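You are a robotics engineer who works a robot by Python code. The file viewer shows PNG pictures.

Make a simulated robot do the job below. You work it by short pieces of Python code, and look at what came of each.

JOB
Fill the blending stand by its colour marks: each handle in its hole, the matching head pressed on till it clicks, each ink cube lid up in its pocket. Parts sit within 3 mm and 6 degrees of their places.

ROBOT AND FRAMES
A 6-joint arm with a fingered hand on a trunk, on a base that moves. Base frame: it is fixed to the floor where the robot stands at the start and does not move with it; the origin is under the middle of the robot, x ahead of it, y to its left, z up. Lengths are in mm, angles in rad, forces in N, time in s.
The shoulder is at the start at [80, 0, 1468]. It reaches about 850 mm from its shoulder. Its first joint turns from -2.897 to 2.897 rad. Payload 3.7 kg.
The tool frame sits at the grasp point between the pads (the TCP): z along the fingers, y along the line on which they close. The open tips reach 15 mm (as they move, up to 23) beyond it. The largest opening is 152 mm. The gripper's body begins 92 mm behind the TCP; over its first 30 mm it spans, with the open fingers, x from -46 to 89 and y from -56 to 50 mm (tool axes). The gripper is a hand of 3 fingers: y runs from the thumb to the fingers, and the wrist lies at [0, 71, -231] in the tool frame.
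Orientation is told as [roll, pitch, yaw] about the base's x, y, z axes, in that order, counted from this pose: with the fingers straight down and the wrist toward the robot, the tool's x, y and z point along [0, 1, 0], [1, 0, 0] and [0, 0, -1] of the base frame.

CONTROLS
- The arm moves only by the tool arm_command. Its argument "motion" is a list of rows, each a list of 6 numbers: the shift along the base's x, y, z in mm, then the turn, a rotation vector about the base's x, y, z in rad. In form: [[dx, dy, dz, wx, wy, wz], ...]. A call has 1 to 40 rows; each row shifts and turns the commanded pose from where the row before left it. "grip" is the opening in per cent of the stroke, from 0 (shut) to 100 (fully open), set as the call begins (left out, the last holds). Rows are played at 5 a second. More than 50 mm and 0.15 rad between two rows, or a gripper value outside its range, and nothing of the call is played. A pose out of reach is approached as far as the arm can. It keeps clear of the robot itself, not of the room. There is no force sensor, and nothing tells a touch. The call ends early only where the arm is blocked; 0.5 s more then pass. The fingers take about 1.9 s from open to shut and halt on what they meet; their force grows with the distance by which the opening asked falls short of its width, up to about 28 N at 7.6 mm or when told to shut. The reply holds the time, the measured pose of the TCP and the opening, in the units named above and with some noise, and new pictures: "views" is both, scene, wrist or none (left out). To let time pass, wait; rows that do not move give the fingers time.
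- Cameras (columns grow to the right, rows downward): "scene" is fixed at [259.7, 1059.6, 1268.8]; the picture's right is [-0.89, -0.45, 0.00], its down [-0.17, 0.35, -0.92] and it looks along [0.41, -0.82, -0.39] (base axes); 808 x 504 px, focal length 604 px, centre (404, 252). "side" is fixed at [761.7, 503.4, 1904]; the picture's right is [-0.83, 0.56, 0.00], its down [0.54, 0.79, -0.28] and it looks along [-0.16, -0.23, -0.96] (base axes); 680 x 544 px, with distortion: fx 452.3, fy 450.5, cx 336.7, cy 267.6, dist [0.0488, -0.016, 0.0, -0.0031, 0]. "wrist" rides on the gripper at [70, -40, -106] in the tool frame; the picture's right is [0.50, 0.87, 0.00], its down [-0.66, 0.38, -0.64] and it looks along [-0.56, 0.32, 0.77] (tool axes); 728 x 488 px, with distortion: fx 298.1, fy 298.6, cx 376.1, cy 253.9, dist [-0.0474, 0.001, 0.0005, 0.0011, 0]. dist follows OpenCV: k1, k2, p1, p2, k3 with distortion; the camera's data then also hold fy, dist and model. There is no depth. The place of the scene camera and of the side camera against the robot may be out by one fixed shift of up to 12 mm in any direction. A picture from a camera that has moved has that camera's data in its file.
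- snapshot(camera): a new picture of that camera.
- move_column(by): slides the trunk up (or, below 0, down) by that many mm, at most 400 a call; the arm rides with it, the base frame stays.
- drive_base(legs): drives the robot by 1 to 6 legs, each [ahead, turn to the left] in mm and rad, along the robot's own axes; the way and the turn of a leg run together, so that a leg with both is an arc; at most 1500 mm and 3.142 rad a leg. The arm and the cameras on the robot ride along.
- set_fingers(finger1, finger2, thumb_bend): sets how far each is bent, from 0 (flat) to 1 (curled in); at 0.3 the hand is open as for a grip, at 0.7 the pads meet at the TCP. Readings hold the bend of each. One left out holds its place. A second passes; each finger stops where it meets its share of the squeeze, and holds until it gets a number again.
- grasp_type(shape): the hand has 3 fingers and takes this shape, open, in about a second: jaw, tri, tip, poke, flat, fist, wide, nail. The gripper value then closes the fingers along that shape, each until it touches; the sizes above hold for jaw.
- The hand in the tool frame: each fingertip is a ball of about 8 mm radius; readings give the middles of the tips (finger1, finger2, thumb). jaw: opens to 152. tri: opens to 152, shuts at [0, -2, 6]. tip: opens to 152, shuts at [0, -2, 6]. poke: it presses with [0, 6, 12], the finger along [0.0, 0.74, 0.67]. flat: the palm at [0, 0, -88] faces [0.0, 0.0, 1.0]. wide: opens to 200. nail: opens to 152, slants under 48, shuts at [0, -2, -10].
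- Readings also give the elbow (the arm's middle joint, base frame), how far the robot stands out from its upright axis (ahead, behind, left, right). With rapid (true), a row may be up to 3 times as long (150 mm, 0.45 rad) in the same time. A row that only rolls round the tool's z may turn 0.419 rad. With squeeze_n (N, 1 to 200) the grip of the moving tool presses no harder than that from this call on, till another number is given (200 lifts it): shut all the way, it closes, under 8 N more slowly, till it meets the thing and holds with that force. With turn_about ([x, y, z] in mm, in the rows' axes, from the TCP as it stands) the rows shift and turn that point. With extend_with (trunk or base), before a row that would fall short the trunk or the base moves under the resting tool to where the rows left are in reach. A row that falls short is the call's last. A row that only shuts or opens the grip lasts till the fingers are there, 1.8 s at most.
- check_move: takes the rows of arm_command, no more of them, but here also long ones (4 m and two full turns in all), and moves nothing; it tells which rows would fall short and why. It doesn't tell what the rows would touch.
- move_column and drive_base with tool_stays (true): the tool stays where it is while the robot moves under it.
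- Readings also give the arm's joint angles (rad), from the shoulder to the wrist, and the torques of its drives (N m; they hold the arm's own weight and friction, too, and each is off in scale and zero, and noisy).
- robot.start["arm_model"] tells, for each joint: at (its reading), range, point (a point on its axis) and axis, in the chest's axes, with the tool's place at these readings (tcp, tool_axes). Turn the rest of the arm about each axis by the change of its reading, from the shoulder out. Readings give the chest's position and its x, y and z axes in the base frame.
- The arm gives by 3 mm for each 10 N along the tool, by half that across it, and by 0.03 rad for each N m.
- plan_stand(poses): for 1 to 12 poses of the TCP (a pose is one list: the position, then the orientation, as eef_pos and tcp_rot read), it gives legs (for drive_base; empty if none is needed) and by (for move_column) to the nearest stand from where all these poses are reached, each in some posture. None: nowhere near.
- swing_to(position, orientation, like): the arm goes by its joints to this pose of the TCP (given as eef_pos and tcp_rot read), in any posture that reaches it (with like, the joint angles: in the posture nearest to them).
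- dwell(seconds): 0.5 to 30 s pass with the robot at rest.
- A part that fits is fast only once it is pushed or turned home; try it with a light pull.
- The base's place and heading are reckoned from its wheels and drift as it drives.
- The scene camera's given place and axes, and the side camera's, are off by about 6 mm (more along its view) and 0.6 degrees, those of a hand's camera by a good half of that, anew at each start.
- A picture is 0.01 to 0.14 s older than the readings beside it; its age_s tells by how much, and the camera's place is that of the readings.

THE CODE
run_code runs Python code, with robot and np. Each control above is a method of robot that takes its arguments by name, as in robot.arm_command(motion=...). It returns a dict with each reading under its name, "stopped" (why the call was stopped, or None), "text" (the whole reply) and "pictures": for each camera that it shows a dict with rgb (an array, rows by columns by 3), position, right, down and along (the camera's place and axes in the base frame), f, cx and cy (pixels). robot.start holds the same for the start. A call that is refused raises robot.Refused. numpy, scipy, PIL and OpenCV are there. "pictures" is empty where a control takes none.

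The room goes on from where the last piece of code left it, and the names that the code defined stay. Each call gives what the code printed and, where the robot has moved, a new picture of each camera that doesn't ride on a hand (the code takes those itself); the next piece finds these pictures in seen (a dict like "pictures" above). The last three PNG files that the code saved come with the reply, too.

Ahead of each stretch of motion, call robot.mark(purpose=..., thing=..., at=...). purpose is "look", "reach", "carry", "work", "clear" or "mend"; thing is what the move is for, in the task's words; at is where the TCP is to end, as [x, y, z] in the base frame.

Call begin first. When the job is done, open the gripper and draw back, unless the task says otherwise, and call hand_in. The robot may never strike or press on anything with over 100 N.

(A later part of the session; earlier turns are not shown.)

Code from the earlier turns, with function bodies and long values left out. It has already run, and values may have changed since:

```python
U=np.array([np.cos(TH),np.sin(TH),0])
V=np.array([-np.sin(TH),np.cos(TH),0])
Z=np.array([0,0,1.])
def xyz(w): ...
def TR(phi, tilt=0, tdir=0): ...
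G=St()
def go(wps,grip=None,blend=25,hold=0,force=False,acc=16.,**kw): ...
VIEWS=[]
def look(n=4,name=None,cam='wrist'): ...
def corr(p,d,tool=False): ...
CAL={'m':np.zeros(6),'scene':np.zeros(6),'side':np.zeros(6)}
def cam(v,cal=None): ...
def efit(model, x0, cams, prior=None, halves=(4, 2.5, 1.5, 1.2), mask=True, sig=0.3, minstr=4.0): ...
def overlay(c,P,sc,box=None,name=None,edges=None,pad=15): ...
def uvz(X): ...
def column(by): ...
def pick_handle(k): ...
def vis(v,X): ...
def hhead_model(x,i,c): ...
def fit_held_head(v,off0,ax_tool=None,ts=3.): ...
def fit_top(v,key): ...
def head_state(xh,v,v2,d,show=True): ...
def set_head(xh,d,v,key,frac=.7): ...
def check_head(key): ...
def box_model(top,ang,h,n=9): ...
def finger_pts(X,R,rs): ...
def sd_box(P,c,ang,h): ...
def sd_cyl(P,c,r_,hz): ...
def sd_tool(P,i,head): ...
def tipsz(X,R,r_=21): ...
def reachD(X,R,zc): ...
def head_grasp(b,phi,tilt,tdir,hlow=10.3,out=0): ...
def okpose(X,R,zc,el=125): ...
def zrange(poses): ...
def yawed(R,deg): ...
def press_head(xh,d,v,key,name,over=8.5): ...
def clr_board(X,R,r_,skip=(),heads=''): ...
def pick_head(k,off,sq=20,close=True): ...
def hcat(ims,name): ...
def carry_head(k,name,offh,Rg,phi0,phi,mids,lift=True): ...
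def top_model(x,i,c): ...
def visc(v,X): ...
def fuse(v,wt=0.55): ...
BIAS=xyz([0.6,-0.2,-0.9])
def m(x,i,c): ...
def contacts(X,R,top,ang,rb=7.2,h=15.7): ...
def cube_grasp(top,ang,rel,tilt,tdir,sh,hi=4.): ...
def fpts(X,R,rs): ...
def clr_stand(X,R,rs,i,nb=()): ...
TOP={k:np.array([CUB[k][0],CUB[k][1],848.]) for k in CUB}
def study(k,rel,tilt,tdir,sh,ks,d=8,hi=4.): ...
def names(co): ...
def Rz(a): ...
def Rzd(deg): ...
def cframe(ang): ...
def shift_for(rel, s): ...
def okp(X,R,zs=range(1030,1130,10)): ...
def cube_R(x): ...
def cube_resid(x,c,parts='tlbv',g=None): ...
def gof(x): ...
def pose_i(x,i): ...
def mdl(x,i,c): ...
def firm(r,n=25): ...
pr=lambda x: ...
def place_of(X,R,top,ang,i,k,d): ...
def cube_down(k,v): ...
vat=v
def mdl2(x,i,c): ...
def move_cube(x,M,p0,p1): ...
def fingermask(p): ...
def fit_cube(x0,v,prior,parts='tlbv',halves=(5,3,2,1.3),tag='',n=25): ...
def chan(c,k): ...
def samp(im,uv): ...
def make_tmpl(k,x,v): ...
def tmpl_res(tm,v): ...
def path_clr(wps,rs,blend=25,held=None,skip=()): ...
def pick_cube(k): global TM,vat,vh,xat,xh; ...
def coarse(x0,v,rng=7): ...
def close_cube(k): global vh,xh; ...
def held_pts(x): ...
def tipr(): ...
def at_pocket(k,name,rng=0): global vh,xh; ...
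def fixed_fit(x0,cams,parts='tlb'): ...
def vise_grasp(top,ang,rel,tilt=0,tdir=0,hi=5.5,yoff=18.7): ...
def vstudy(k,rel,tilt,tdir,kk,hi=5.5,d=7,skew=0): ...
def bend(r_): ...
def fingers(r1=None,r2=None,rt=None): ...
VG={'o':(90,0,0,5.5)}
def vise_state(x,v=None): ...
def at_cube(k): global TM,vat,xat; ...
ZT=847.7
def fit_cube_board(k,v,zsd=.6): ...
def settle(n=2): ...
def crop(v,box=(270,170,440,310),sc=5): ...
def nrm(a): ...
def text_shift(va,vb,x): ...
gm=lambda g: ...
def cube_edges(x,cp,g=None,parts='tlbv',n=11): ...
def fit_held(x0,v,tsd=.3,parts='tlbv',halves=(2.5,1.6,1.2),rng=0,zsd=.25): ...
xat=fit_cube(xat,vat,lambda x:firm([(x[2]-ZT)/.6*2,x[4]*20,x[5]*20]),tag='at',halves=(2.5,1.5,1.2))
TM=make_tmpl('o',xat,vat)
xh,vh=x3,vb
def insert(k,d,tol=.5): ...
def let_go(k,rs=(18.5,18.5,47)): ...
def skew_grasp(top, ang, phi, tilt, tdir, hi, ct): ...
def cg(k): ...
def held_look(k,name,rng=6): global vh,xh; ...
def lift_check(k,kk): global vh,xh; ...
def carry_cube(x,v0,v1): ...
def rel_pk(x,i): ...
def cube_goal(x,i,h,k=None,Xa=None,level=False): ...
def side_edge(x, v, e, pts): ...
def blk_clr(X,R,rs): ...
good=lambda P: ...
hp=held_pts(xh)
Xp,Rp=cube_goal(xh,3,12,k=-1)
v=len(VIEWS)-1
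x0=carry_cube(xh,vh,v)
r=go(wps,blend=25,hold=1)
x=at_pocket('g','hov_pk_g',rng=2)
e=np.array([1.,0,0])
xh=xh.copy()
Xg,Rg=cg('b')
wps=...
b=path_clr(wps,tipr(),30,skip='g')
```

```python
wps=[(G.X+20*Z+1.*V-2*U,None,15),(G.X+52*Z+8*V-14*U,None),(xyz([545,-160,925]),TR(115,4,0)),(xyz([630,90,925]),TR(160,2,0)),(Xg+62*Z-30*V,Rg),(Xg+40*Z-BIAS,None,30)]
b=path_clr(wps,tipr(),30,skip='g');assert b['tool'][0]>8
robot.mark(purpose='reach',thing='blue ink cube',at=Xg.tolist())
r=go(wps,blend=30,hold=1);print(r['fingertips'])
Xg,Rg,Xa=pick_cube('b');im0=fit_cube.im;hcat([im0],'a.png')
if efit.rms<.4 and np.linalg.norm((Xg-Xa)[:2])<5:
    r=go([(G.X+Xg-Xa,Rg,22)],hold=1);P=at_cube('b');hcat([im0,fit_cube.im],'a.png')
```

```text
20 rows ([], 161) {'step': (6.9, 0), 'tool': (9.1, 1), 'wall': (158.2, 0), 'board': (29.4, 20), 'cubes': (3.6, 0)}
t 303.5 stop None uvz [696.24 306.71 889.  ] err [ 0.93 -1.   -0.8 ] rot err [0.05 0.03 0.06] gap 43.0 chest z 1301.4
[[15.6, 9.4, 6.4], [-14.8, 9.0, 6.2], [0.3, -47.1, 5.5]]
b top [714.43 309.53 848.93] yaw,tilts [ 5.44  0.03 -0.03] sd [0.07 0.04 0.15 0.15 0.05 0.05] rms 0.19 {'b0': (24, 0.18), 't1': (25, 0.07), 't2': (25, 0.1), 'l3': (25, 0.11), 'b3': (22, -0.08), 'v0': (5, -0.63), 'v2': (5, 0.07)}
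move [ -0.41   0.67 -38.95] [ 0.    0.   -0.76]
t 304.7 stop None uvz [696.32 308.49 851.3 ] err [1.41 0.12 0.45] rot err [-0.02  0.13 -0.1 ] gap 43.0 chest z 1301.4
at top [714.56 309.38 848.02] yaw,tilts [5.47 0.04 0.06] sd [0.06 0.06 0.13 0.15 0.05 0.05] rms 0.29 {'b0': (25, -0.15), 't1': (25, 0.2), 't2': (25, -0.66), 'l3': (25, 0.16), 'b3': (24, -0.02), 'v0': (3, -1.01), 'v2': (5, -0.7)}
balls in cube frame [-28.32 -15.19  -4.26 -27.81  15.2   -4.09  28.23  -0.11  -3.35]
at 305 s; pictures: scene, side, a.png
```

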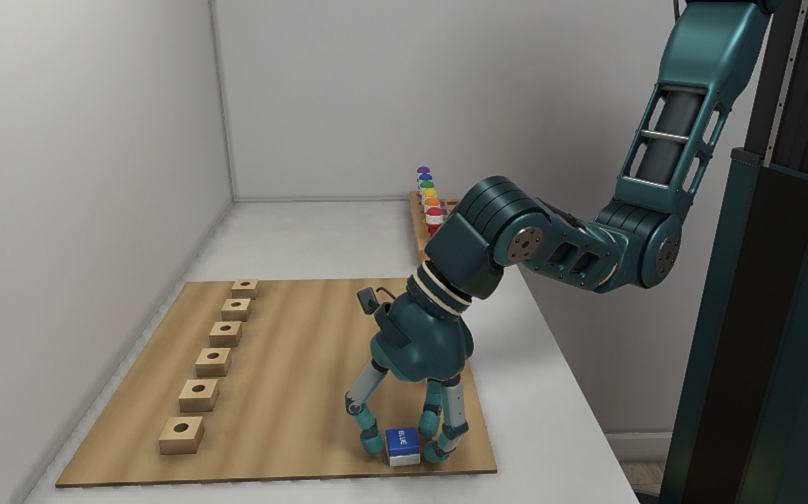

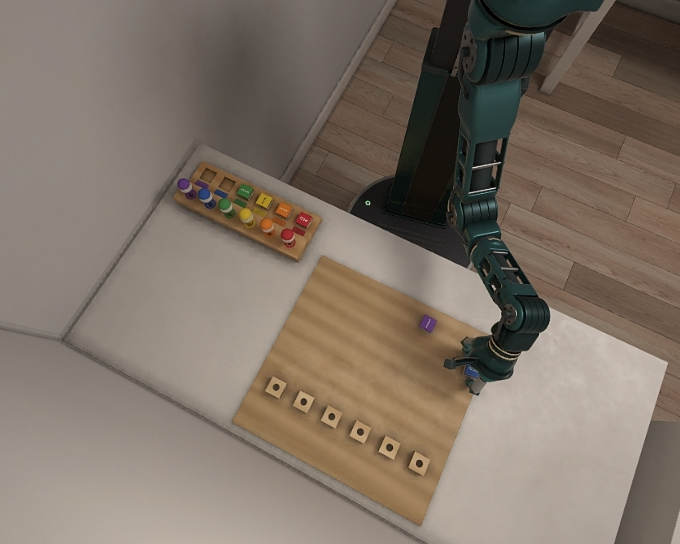

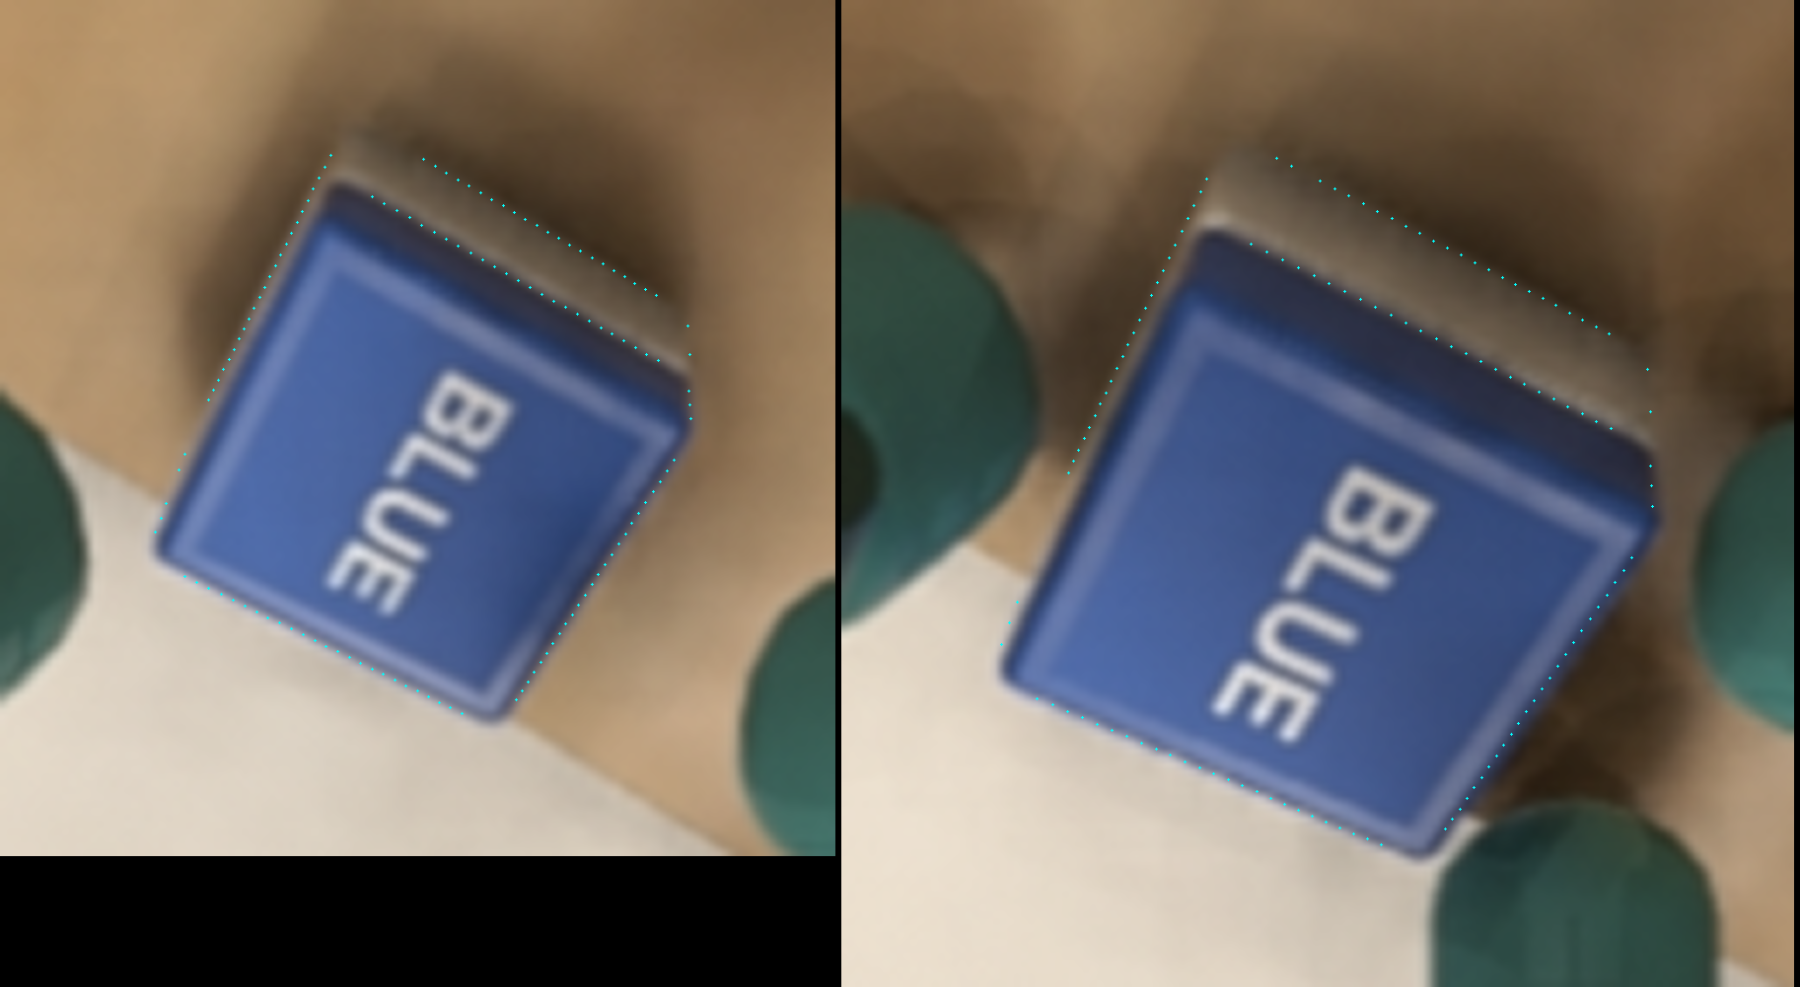

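```python
xat=fit_cube(xat+[0,0,.8,0,0,0]+np.concatenate([.6*(cam(vat)['position']-xat[:3])[:2]/110*1.3,[0,0,0,0]]),vat,lambda x:firm([(x[2]-848.5)/1.5*2,x[4]*20,x[5]*20]),tag='at',halves=(2.5,1.5,1.2));TM=make_tmpl('b',xat,vat);vise_state(xat)
fingers(11.5,11.5,32.5);settle(2);held_look('b','grip_cube_b',6)
hp=held_pts(xh);Xp,Rp=cube_goal(xh,4,12,k=-1)
wps=[(G.X+14*Z,None,10),(G.X+45*Z-8*V,None,30),(xyz([630,90,925]),TR(160,2,0)),(xyz([545,-160,925]),TR(115,4,0)),(Xp+38*Z+25*V-14*U,Rp),(Xp+14*Z-3*U,None,30),(Xp,None,20)]
b=path_clr(wps,tipr(),25,held=hp,skip='b')
```

```text
at top [714.58 309.44 847.91] yaw,tilts [5.51 0.04 0.06] sd [0.06 0.06 0.15 0.15 0.05 0.05] rms 0.34 {'b0': (25, -0.2), 't1': (25, 0.25), 't2': (24, -0.54), 'l3': (25, 0.19), 'b3': (25, 0.0), 'v0': (2, -1.0), 'v2': (4, -0.88)}
balls in cube frame [-28.36 -15.23  -4.16 -27.82  15.17  -3.99  28.21  -0.19  -3.24]
t 305.7 stop None uvz [694.71 309.72 852.  ] err [-0.19  1.35  1.15] rot err [ 0.   0.  -0.1] gap 30.3 chest z 1301.4
[[12.8, 7.1, 7.1], [-11.9, 6.2, 7.2], [-0.1, -37.4, 6.4]] [0.67, 0.67, 0.56] [14.6 13.4 37.4]
t 306.2 [[12.8, 7.1, 7.1], [-11.9, 6.2, 7.2], [-0.1, -37.4, 6.4]] [14.6 13.4 37.4]
  coarse 0.98 [-4. -1.  0.] 0.0
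  held top [710.41 308.8  847.87] yaw,tilts [5.55 0.1  0.25] sd [0.03 0.02 0.06 0.04 0.06 0.11] rms 0.24 {'b0': (13, -0.38), 't1': (23, 0.27), 't2': (8, -0.53), 'l3': (25, 0.09), 'b3': (25, -0.06), 'v2': (2, -0.75)}
  text rms 0.073 862 in tool [  0.68 -14.77   2.76]
balls in cube frame [-21.9  -12.03  -4.44 -20.89  12.67  -4.56  22.66   0.68  -3.52]
22 rows ([], 162) {'step': (20.6, 22), 'tool': (9.3, 22), 'wall': (102.1, 21), 'board': (46.2, 5), 'cubes': (16.7, 22), 'held': (22.5, 20)}
at 306 s; pictures: scene, side, a.png
```

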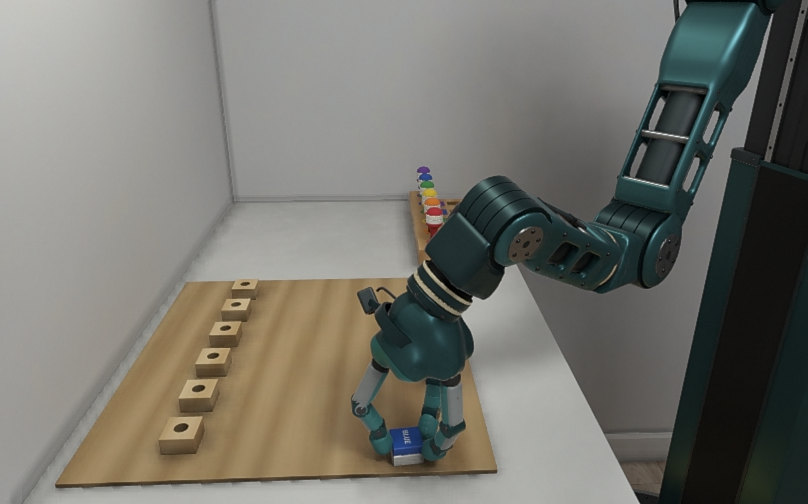

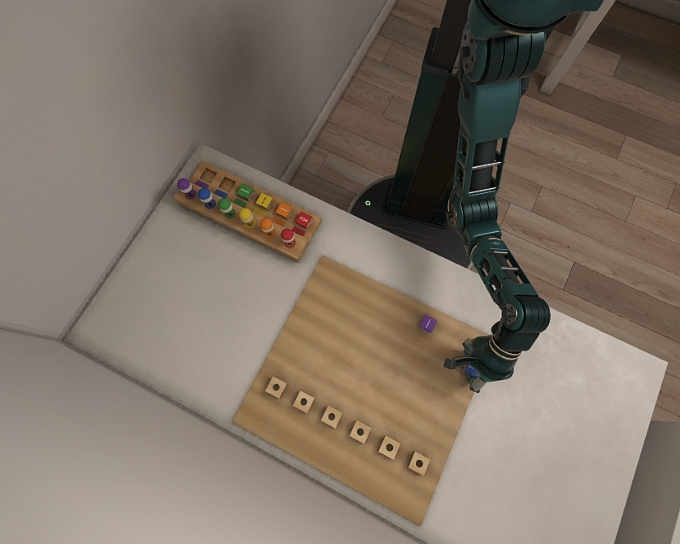

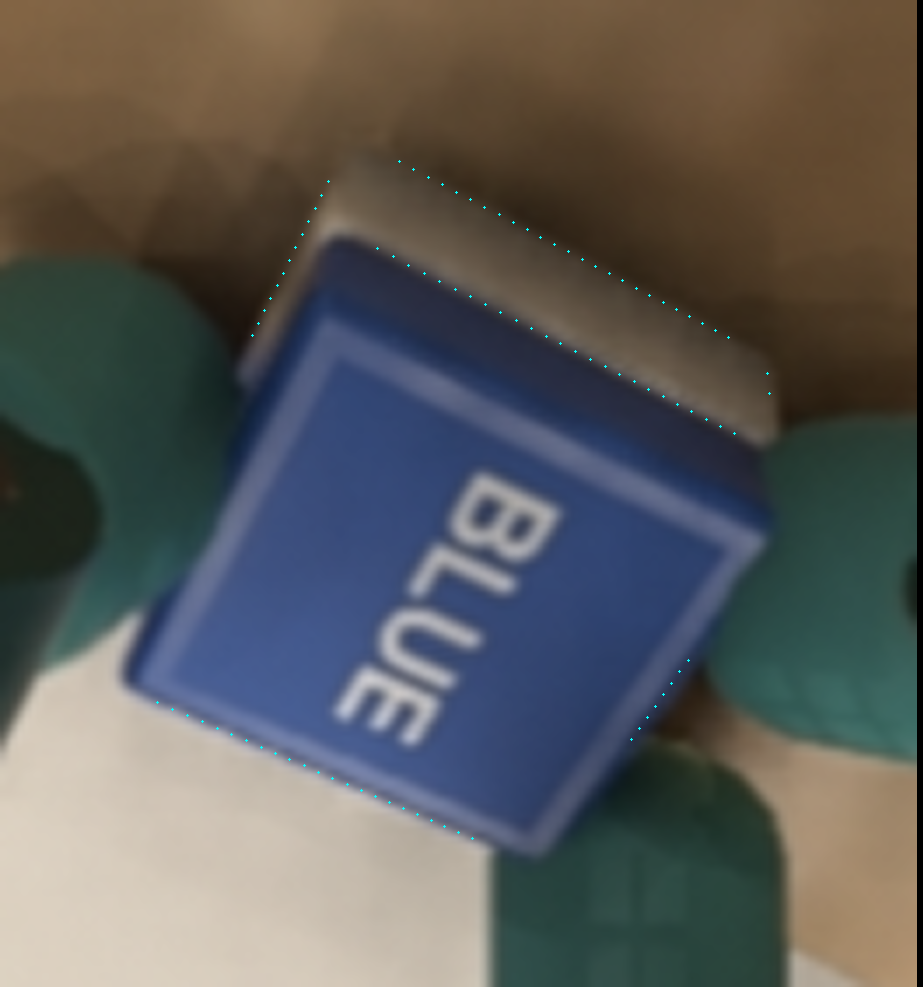

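```python
ex=np.array([1.,0,0]);ey=np.array([0,1.,0])
print('t2',side_edge(xat,vat,-ex,[[-15.72,y_,-.4] for y_ in(-14,-12,-8,-4,0,4,8,11,13)]))
print('v2',side_edge(xat,vat,-ex,[[-15.8,-15.2,z_] for z_ in(-20,-16,-14,-8,-5)]))
print('b0',side_edge(xat,vat,ex,[[15.96,y_,-22.3] for y_ in(-13,-8,-3,2,7)]))
# refit with the outline taken from the blue share of the colour, which ignores the highlights
def chroma_view(v):
    p=dict(VIEWS[v]);im=p['rgb'].astype(np.float32);ch=np.clip(128+400*((im[...,2]-im[...,0])/(im.sum(2)+30)),0,255);p['rgb']=np.stack([ch]*3,-1).astype(np.uint8);return corr(p,CAL[v])
c1,c2=cam(vat),chroma_view(vat);qq=(c1['position']-xat[:3])@cube_R(xat)
def md(x,i,c):
    cube_edges.q=qq;o=cube_edges(np.array([*x,0,0]),c['position'],None,'lb' if i==0 else 't',25);cube_edges.q=None;return o
y=efit(md,xat[:4],[c1,c2],halves=(3,2,1.3),minstr=2.5,mask=False);print(uvz(y[:3]),y[3],efit.rms,uvz(y[:3]-xat[:3]))
y2=np.array([*y,0,0]);hcat([overlay(c1,cube_edges(y2,c1['position'],None,'tlbv',25)[0],9,pad=10)],'a.png')
```

```text
t2 [(np.float64(-0.45), 91), (np.float64(-0.35), 81), (np.float64(-0.4), 64), (np.float64(-0.3), 74), (np.float64(-0.4), 62), (np.float64(-0.25), 86), (np.float64(-0.3), 89), (np.float64(2.0), 157), (np.float64(1.8), 157)]
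v2 [(np.float64(0.3), 8), (np.float64(2.25), 7), (np.float64(-0.9), 19), (np.float64(0.3), 46), (np.float64(0.3), 39)]
b0 [(np.float64(-0.2), 33), (np.float64(-1.2), 64), (np.float64(-1.2), 48), (np.float64(-1.25), 58), (np.float64(-1.15), 60)]
[713.42 309.51 847.5 ] 5.519300640562702 0.2616510433419371 [-1.16  0.07 -0.41]
at 306 s; pictures: a.png
```

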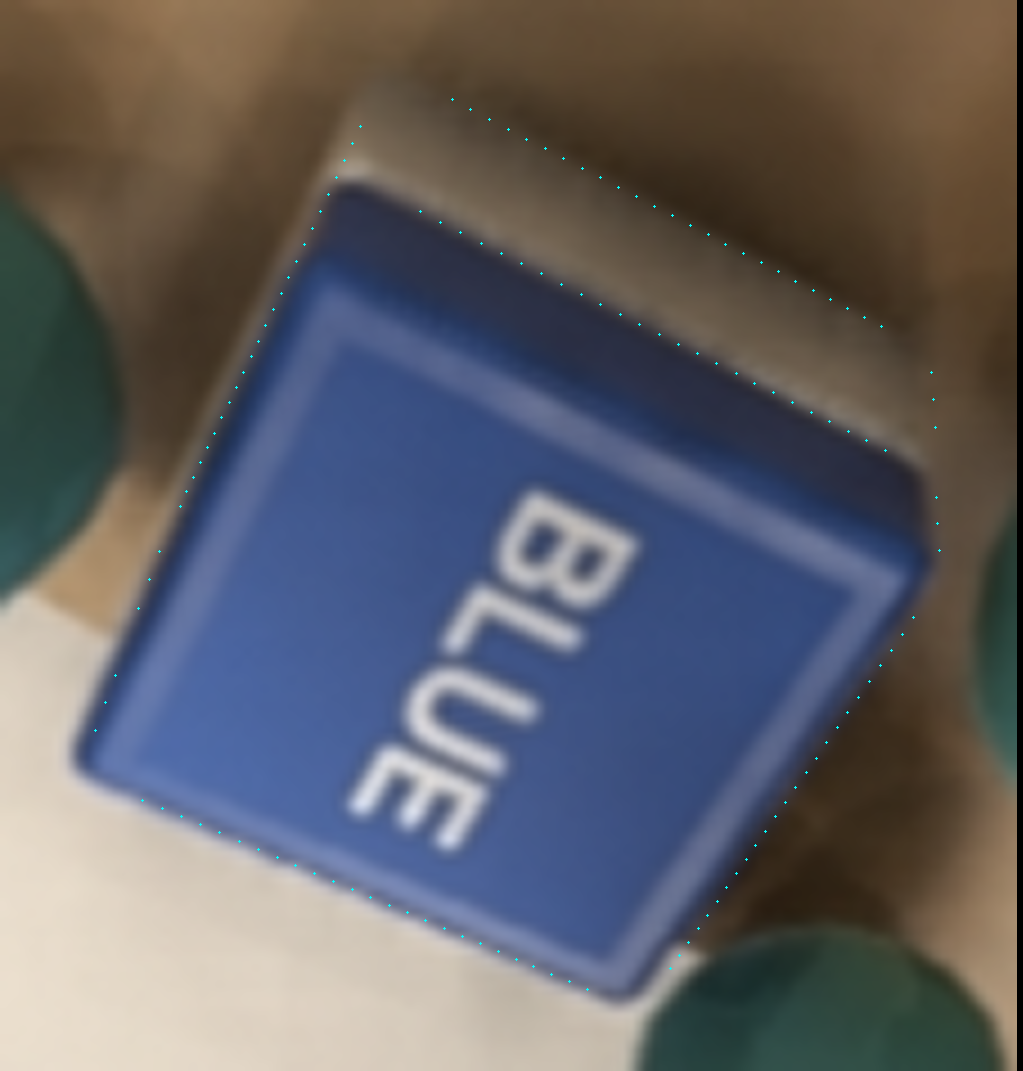

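```python
d_=c1['position']-xat[:3];d_/=np.linalg.norm(d_);y0=xat[:4]+np.array([*(1.3*d_-.35*cube_R(xat)[:,0]),0])
y=efit(md,y0,[c1,c2],halves=(1.0,1.0),minstr=2.5,mask=False);print(uvz(y[:3]),y[3],efit.rms,uvz(y[:3]-xat[:3]),[int(m_[2].sum()) for m_ in efit.M])
y2=np.array([*y,0,0]);imA=overlay(c1,cube_edges(y2,c1['position'],None,'tlbv',25)[0],8,pad=10)
xat=y2;TM=make_tmpl('b',xat,vat)
xh=fit_held(carry_cube(xat,vat,vh),vh,tsd=.4,zsd=.2,rng=6,parts='lbv',halves=(1.2,1.));vise_state(xh,vh)
hp=held_pts(xh);Xp,Rp=cube_goal(xh,4,12,k=-1)
wps=[(G.X+14*Z,None,10),(G.X+45*Z-8*V,None,30),(xyz([630,90,925]),TR(160,2,0)),(xyz([545,-160,925]),TR(115,4,0)),(Xp+38*Z+25*V-14*U,Rp),(Xp+14*Z-3*U,None,30),(Xp,None,20)]
b=path_clr(wps,tipr(),25,held=hp,skip='b');assert min(v_[0] for v_ in b.values())>7
robot.mark(purpose='carry',thing='blue ink cube',at=(Xp-18*Z).tolist())
r=go(wps,blend=25,hold=1);print(r['fingertips'])
x=at_pocket('b','hov_pk_b',rng=2);hcat([imA,at_pocket.im],'a.png')
print('b0',side_edge(xh,vh,ex,[[15.96,y_,-22.3] for y_ in(-13,-10,-7,-4)]),'v2',side_edge(xh,vh,-ex,[[-15.8,-15.2,z_] for z_ in(-21,-19,-17)]))
```

```text
[714.42 309.17 848.3 ] 5.156774833981574 0.22928244009903948 [-0.16 -0.27  0.39] [73, 43]
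  coarse 0.98 [-4. -1.  0.] 0.0
  held top [710.3  308.47 848.38] yaw,tilts [ 5.21  0.03 -0.04] sd [0.03 0.02 0.06 0.04 0.07 0.08] rms 0.29 {'b0': (13, -0.07), 'l3': (25, -0.14), 'b3': (25, -0.34), 'v2': (2, -0.21)}
  text rms 0.073 851 in tool [  1.   -14.62   2.25]
balls in cube frame [-21.71 -11.83  -4.86 -20.84  12.87  -4.94  22.77   1.14  -4.14]
22 rows ([], 162) {'step': (20.1, 22), 'tool': (9.0, 22), 'wall': (102.1, 22), 'board': (46.2, 5), 'cubes': (16.4, 22), 'held': (22.4, 20)}
t 311.1 stop None uvz [ 557.29 -412.62  873.6 ] err [-0.84 -0.57 -1.57] rot err [-0.03  0.18 -0.06] gap 29.6 chest z 1301.4
[[10.9, 7.1, 7.2], [-11.5, 6.5, 6.7], [-0.1, -37.4, 6.4]]
locate 134 [ 0.19  0.43  0.27  0.18  0.44 -0.98] n 138 rms 0.23 cmd err [-0.67 -0.64 -1.63]
  coarse 0.93 [0. 0. 0.] 0.0
  held top [ 556.26 -427.55  871.19] yaw,tilts [-90.64   0.34  -0.49] sd [0.03 0.03 0.06 0.04 0.08 0.07] rms 0.49 {'b0': (13, -0.12), 't1': (24, 0.61), 't2': (11, 0.33), 'b3': (25, -0.29), 'v2': (3, -0.41)}
  text rms 0.067 851 in tool [  1.02 -14.87   2.34]
slip [-0.02 -0.24 -0.09] [ 0.09  0.26 -0.75] | rel pocket [-1.24 -0.48 10.49  0.13  0.34 -0.49]
b0 [(np.float64(-0.1), 127), (np.float64(-0.15), 114), (np.float64(-0.1), 101), (np.float64(-0.05), 105)] v2 [(np.float64(0.4), 32), (np.float64(0.3), 25), (np.float64(0.45), 26)]
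at 311 s; pictures: scene, side, a.png
```

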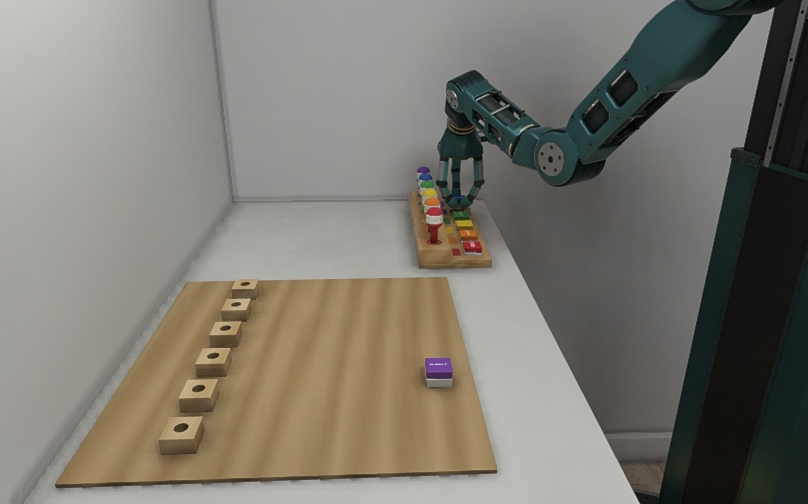

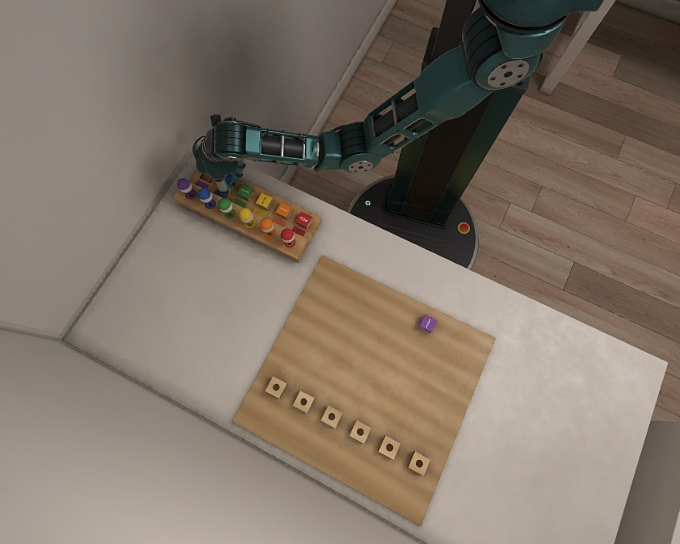

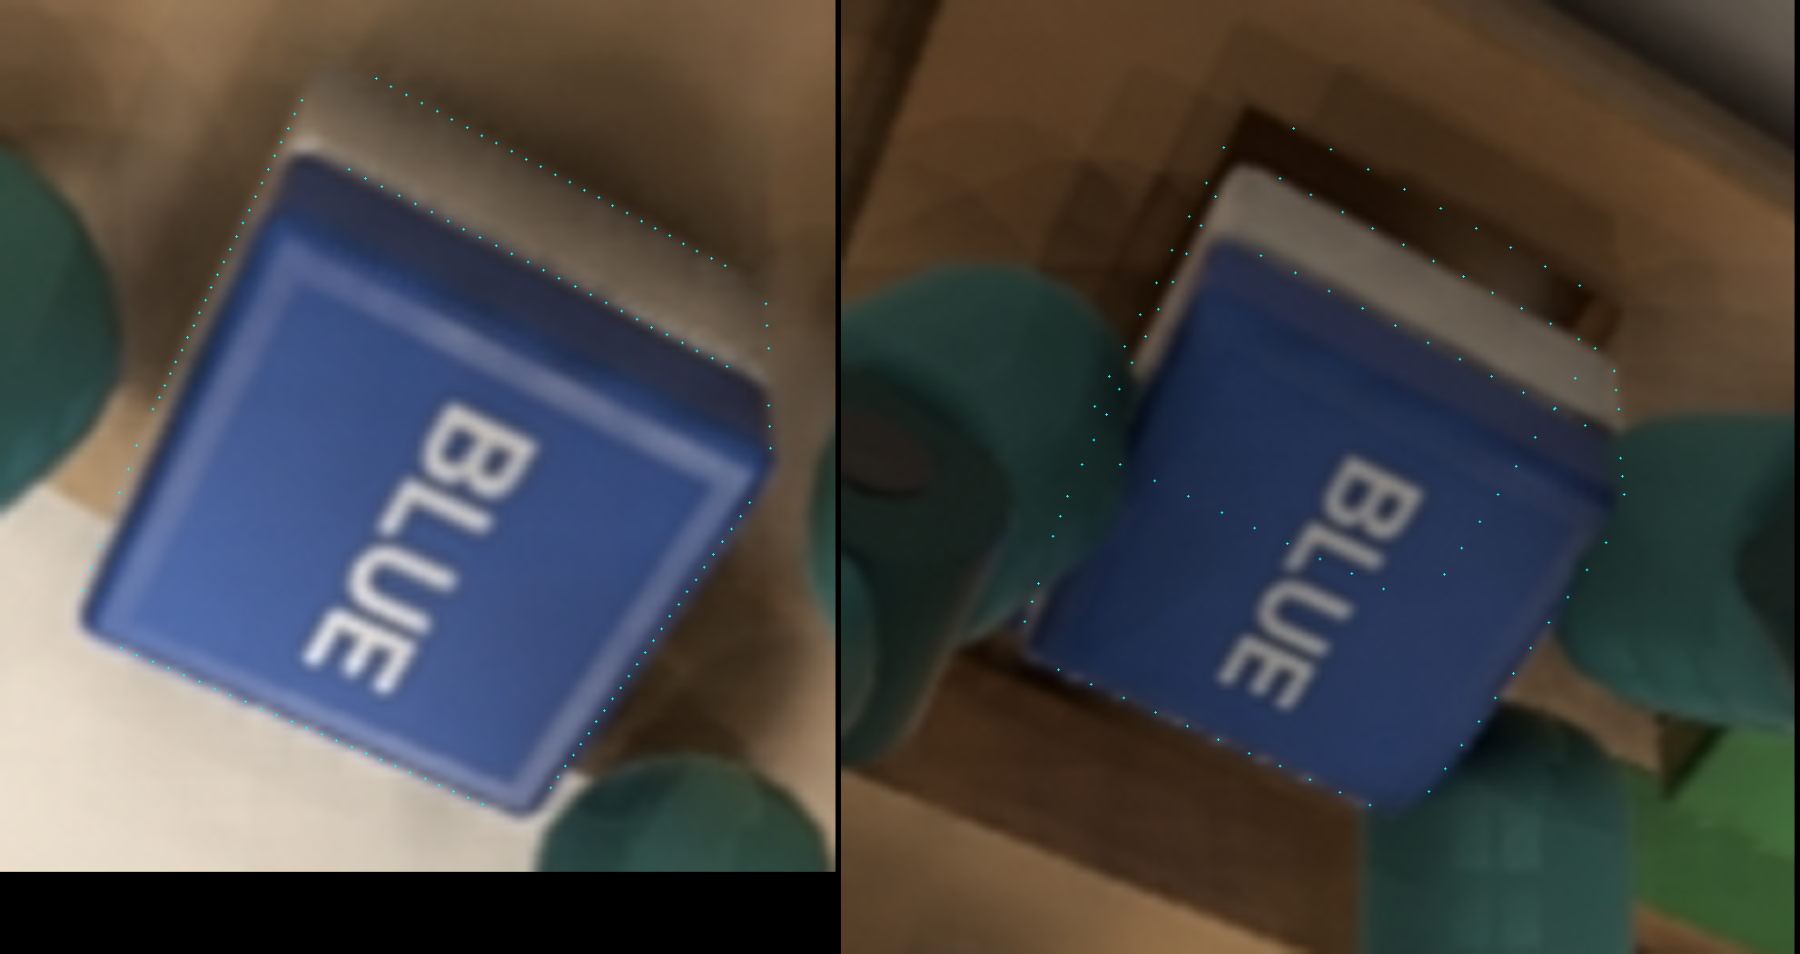

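```python
s_=np.array([-.2,.15,0]);xh=xh.copy();xh[:3]+=cube_R(xh)@s_;TM['P']=TM['P']+s_*[-1,-1,0]
insert('b',7)
```

```text
t 311.9 stop None uvz [ 559.72 -412.14  867.2 ] err [ 0.47 -0.35  0.22] rot err [-0.03  0.18  0.07] gap 29.6 chest z 1301.4
locate 135 [ 1.16  0.08 -0.82 -0.03  2.93  1.92] n 132 rms 0.21 cmd err [-0.39 -0.13 -1.3 ]
  held top [ 557.79 -426.6   863.41] yaw,tilts [-90.66   0.14  -0.62] sd [0.02 0.03 0.05 0.03 0.07 0.05] rms 0.23 {'b0': (13, 0.19), 't1': (23, 0.41), 't2': (8, 0.18), 'l3': (2, 0.85), 'b3': (25, -0.01), 'v2': (2, -0.11)}
  text rms 0.071 851 in tool [  0.9  -14.68   2.29]
slip [-0.03 -0.01  0.04] [-0.   -0.08 -0.03] | rel pocket [ 0.33  0.41  2.71  0.1   0.14 -0.62]
clearance {'step': 6.4, 'plate': 4.3, 'tool': 10.2, 'nb0': 167.8, 'nb1': 112.8, 'nb2': 57.7, 'nb3': 5.4}
t 312.8 stop None uvz [ 559.5  -412.13  857.1 ] err [ 0.55  0.06 -0.18] rot err [-0.06  0.23  0.17] gap 29.6 chest z 1301.4
locate 136 [ 0.03  0.54 -0.06  0.33  1.29 -0.74] n 127 rms 0.21 cmd err [ 0.19 -0.56 -1.46]
  held top [ 558.   -427.42  853.62] yaw,tilts [-90.7    0.28  -0.47] sd [0.03 0.03 0.07 0.04 0.09 0.07] rms 0.56 {'t1': (23, 0.31), 't2': (10, 0.45), 'l3': (23, 0.31), 'v2': (2, 0.44)}
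  text rms 0.069 851 in tool [  0.96 -14.68   2.2 ]
slip [-0.06  0.    0.09] [-0.03  0.1   0.07] | rel pocket [ 0.48 -0.36 -7.08  0.06  0.28 -0.47]
[[10.9, 7.1, 7.2], [-11.5, 6.5, 6.7], [-0.1, -37.4, 6.4]]
at 313 s; pictures: scene, side, a.png
```

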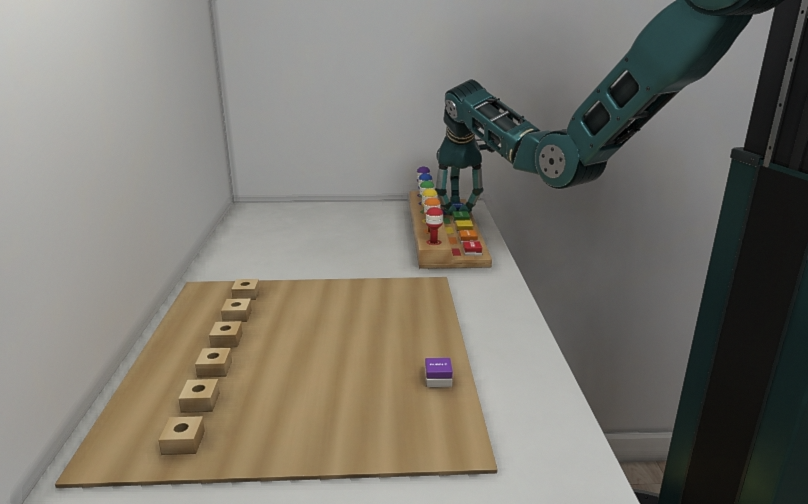

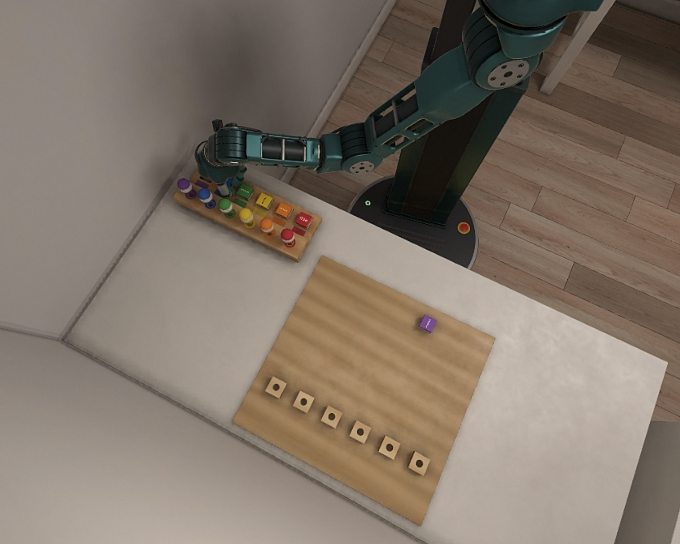

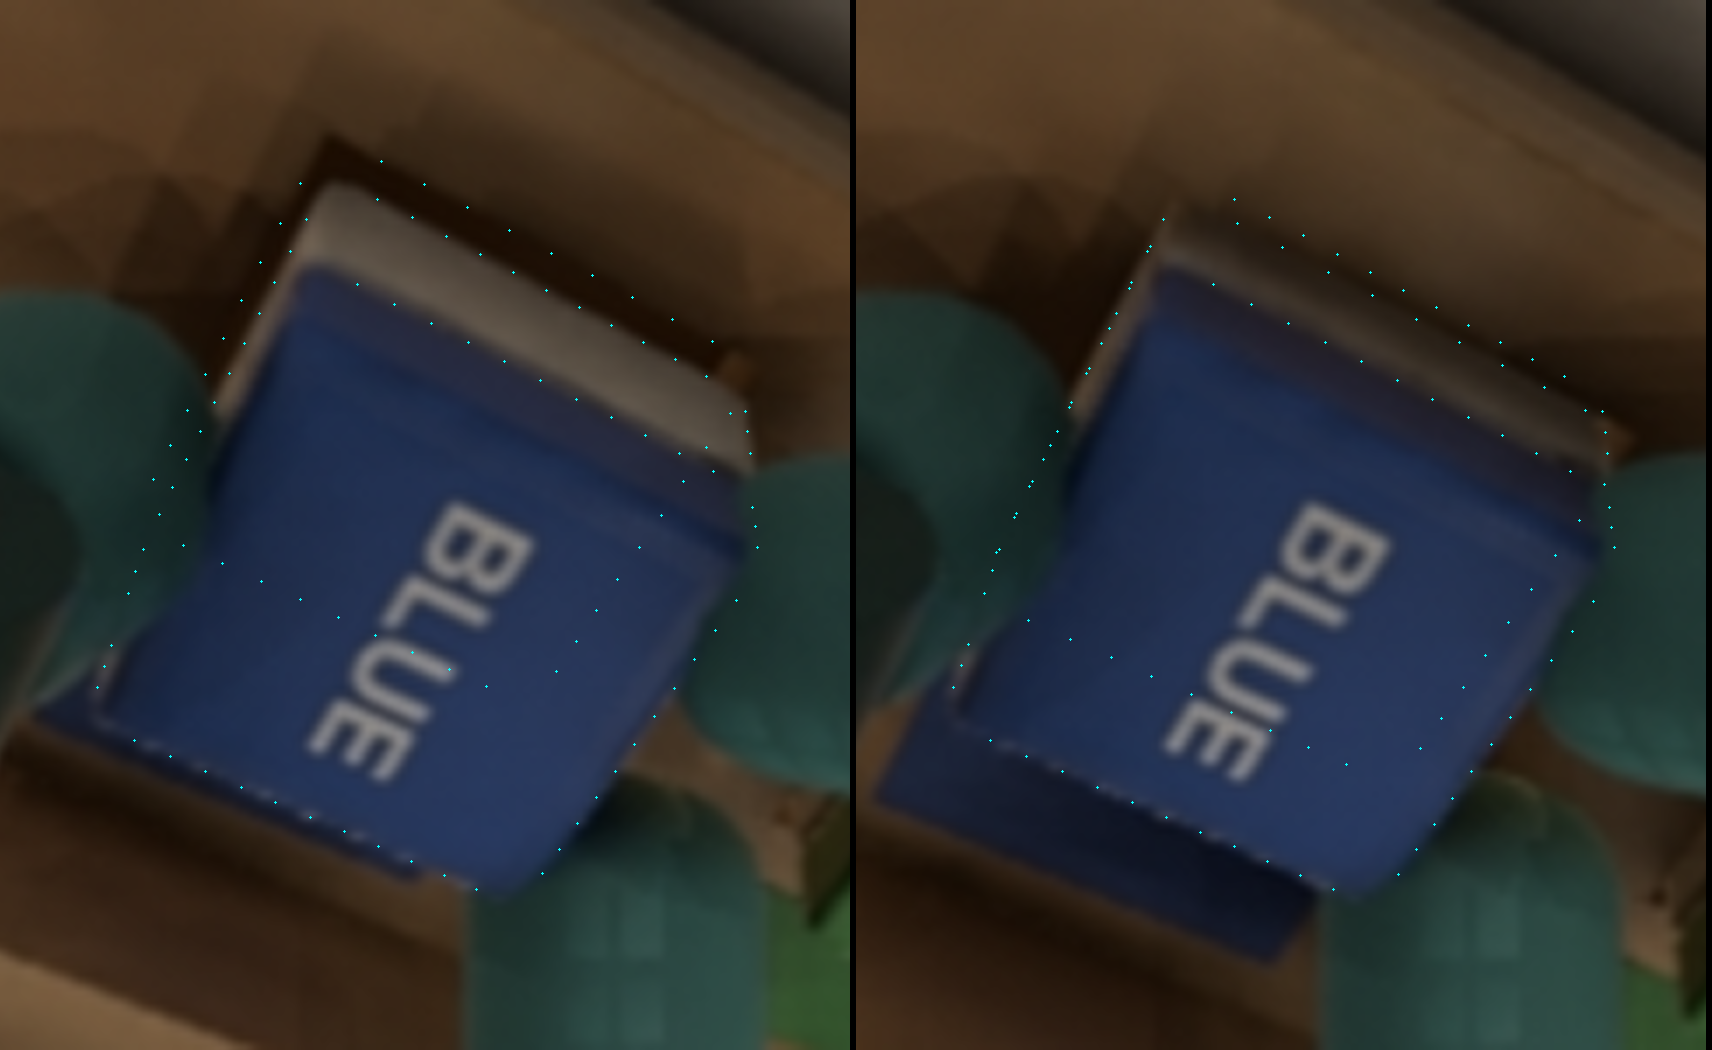

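```python
let_go('b',(17.5,17.5,46))
VG['p']=(180,0,0,5.2,18.5);Xg,Rg=cg('p')
wps=[(G.X+20*Z+1.*V-2*U,None,15),(G.X+52*Z+8*V-14*U,None),(xyz([545,-160,925]),TR(118,4,0)),(xyz([600,50,920]),TR(160,2,0)),(Xg+58*Z-25*V,Rg),(Xg+40*Z-BIAS,None,30)]
b=path_clr(wps,tipr(),30,skip='b')
```

```text
t 313.8 stop None uvz [ 559.6  -411.96  857.3 ] err [0.65 0.24 0.02] rot err [-0.03  0.18  0.17] gap 42.7 chest z 1301.4
[[15.0, 7.8, 6.2], [-15.8, 9.7, 7.2], [0.5, -46.8, 7.1]] [0.65, 0.65, 0.5] [16.9 18.5 46.8]
locate 137 [ 0.23  0.46  0.02  0.51  2.11 -0.44] n 133 rms 0.24 cmd err [ 0.28 -0.45 -1.33]
  coarse 0.94 [0. 0. 0.] 0.0
  held top [ 557.68 -427.61  852.93] yaw,tilts [-90.89   0.05   0.58] sd [0.06 0.06 0.13 0.04 0.17 0.12] rms 0.45 {'t1': (24, 0.33), 't2': (20, 0.21), 'l3': (23, 0.16), 'v0': (6, 0.38), 'v2': (1, -0.78)}
  text rms 0.061 851 in tool [  1.36 -14.98   3.05]
SEAT b [-0.25 -0.65 -7.78 -0.13  0.05  0.58]
balls in cube frame [-22.72 -13.7   -3.31 -24.74  17.1   -4.07  31.82   1.01  -3.97]
19 rows ([], 170) {'step': (4.9, 0), 'tool': (6.4, 1), 'wall': (100.3, 0), 'board': (29.0, 19), 'cubes': (5.3, 0)}
at 314 s; pictures: scene, side, a.png
```

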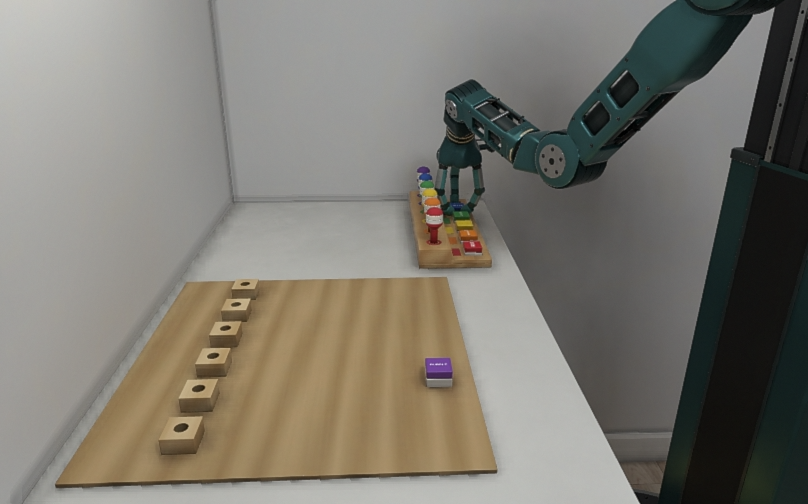

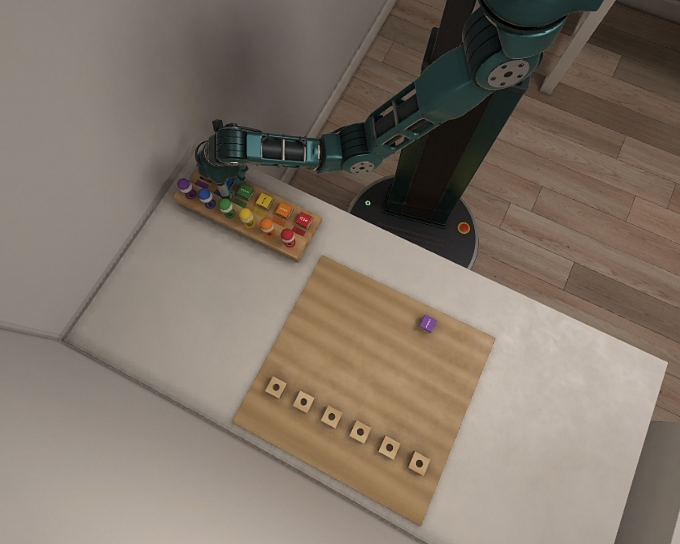

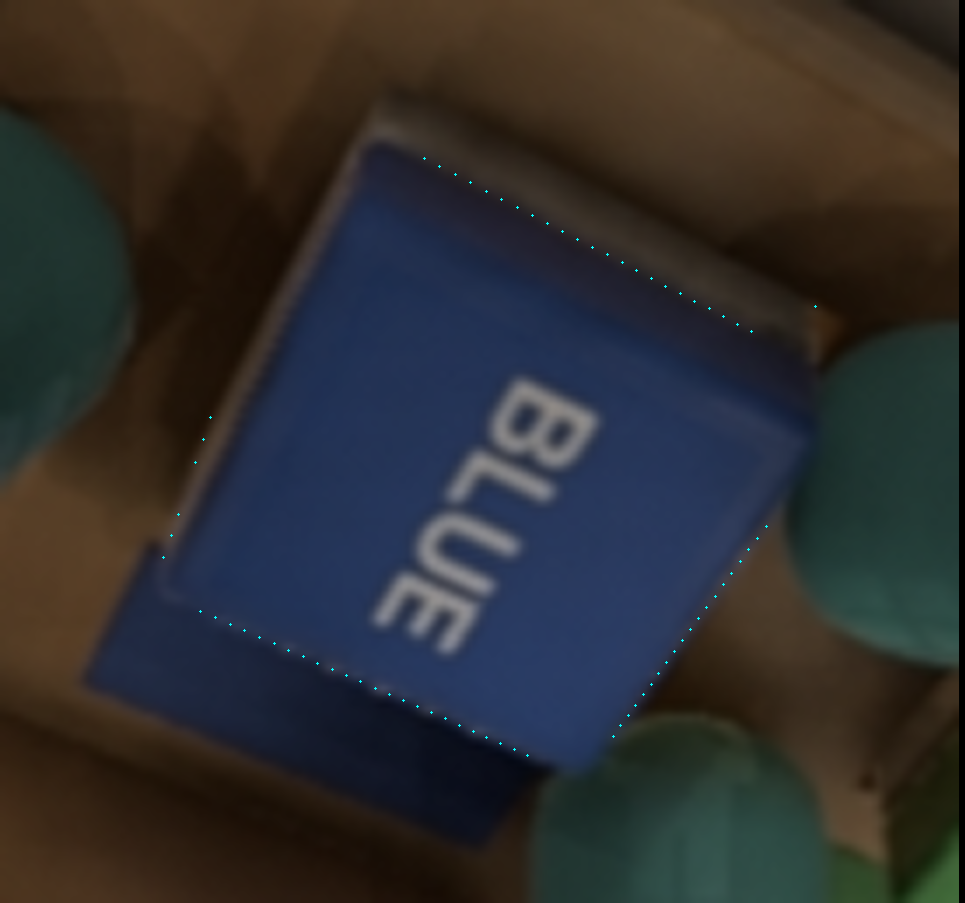

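```python
wps=[(G.X+5*Z+1.6*V-.5*U,None,6),(G.X+20*Z+2.*V-3*U,None,15)]+wps[1:]
b=path_clr(wps,tipr(),30,skip='b')
robot.mark(purpose='reach',thing='purple ink cube',at=Xg.tolist())
r=go(wps,blend=30,hold=1);print(r['fingertips'])
Xg,Rg,Xa=pick_cube('p');im0=fit_cube.im;hcat([im0],'a.png')
if efit.rms<.4 and np.linalg.norm((Xg-Xa)[:2])<5:
    r=go([(G.X+Xg-Xa,Rg,22)],hold=1);P=at_cube('p');hcat([im0,fit_cube.im],'a.png')
```

```text
19 rows ([], 170) {'step': (4.9, 0), 'tool': (6.1, 1), 'wall': (100.3, 0), 'board': (29.0, 19), 'cubes': (5.3, 0)}
t 318.0 stop None uvz [645.19 179.88 889.2 ] err [ 2.18  1.1  -0.2 ] rot err [ 0.08  0.1  -0.31] gap 42.3 chest z 1301.4
[[15.3, 8.9, 6.2], [-15.8, 9.7, 7.2], [0.5, -46.8, 7.1]]
p top [662.21 177.21 849.07] yaw,tilts [-1.99  0.04 -0.02] sd [0.06 0.06 0.17 0.16 0.05 0.05] rms 0.25 {'b0': (24, 0.12), 't1': (25, 0.04), 't2': (25, 0.06), 'l3': (25, 0.2), 'b3': (18, -0.14), 'v0': (6, -0.78), 'v2': (5, 0.33)}
move [  0.19  -0.73 -39.17] [ 0.    0.   -0.19]
t 319.1 stop None uvz [644.43 177.68 850.7 ] err [ 1.23 -0.37  0.47] rot err [ 0.08  0.1  -0.12] gap 42.3 chest z 1301.4
at top [662.27 177.82 848.86] yaw,tilts [-2.16  0.02 -0.05] sd [0.05 0.05 0.11 0.15 0.05 0.05] rms 0.26 {'b0': (25, 0.16), 't1': (25, -0.04), 't2': (20, 0.29), 'l3': (25, 0.11), 'b3': (23, -0.12), 'v0': (4, -0.64), 'v2': (6, 0.17)}
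balls in cube frame [-26.9  -16.07  -6.03 -27.71  15.03  -7.03  28.8   -1.25  -7.07]
at 319 s; pictures: scene, side, a.png
```

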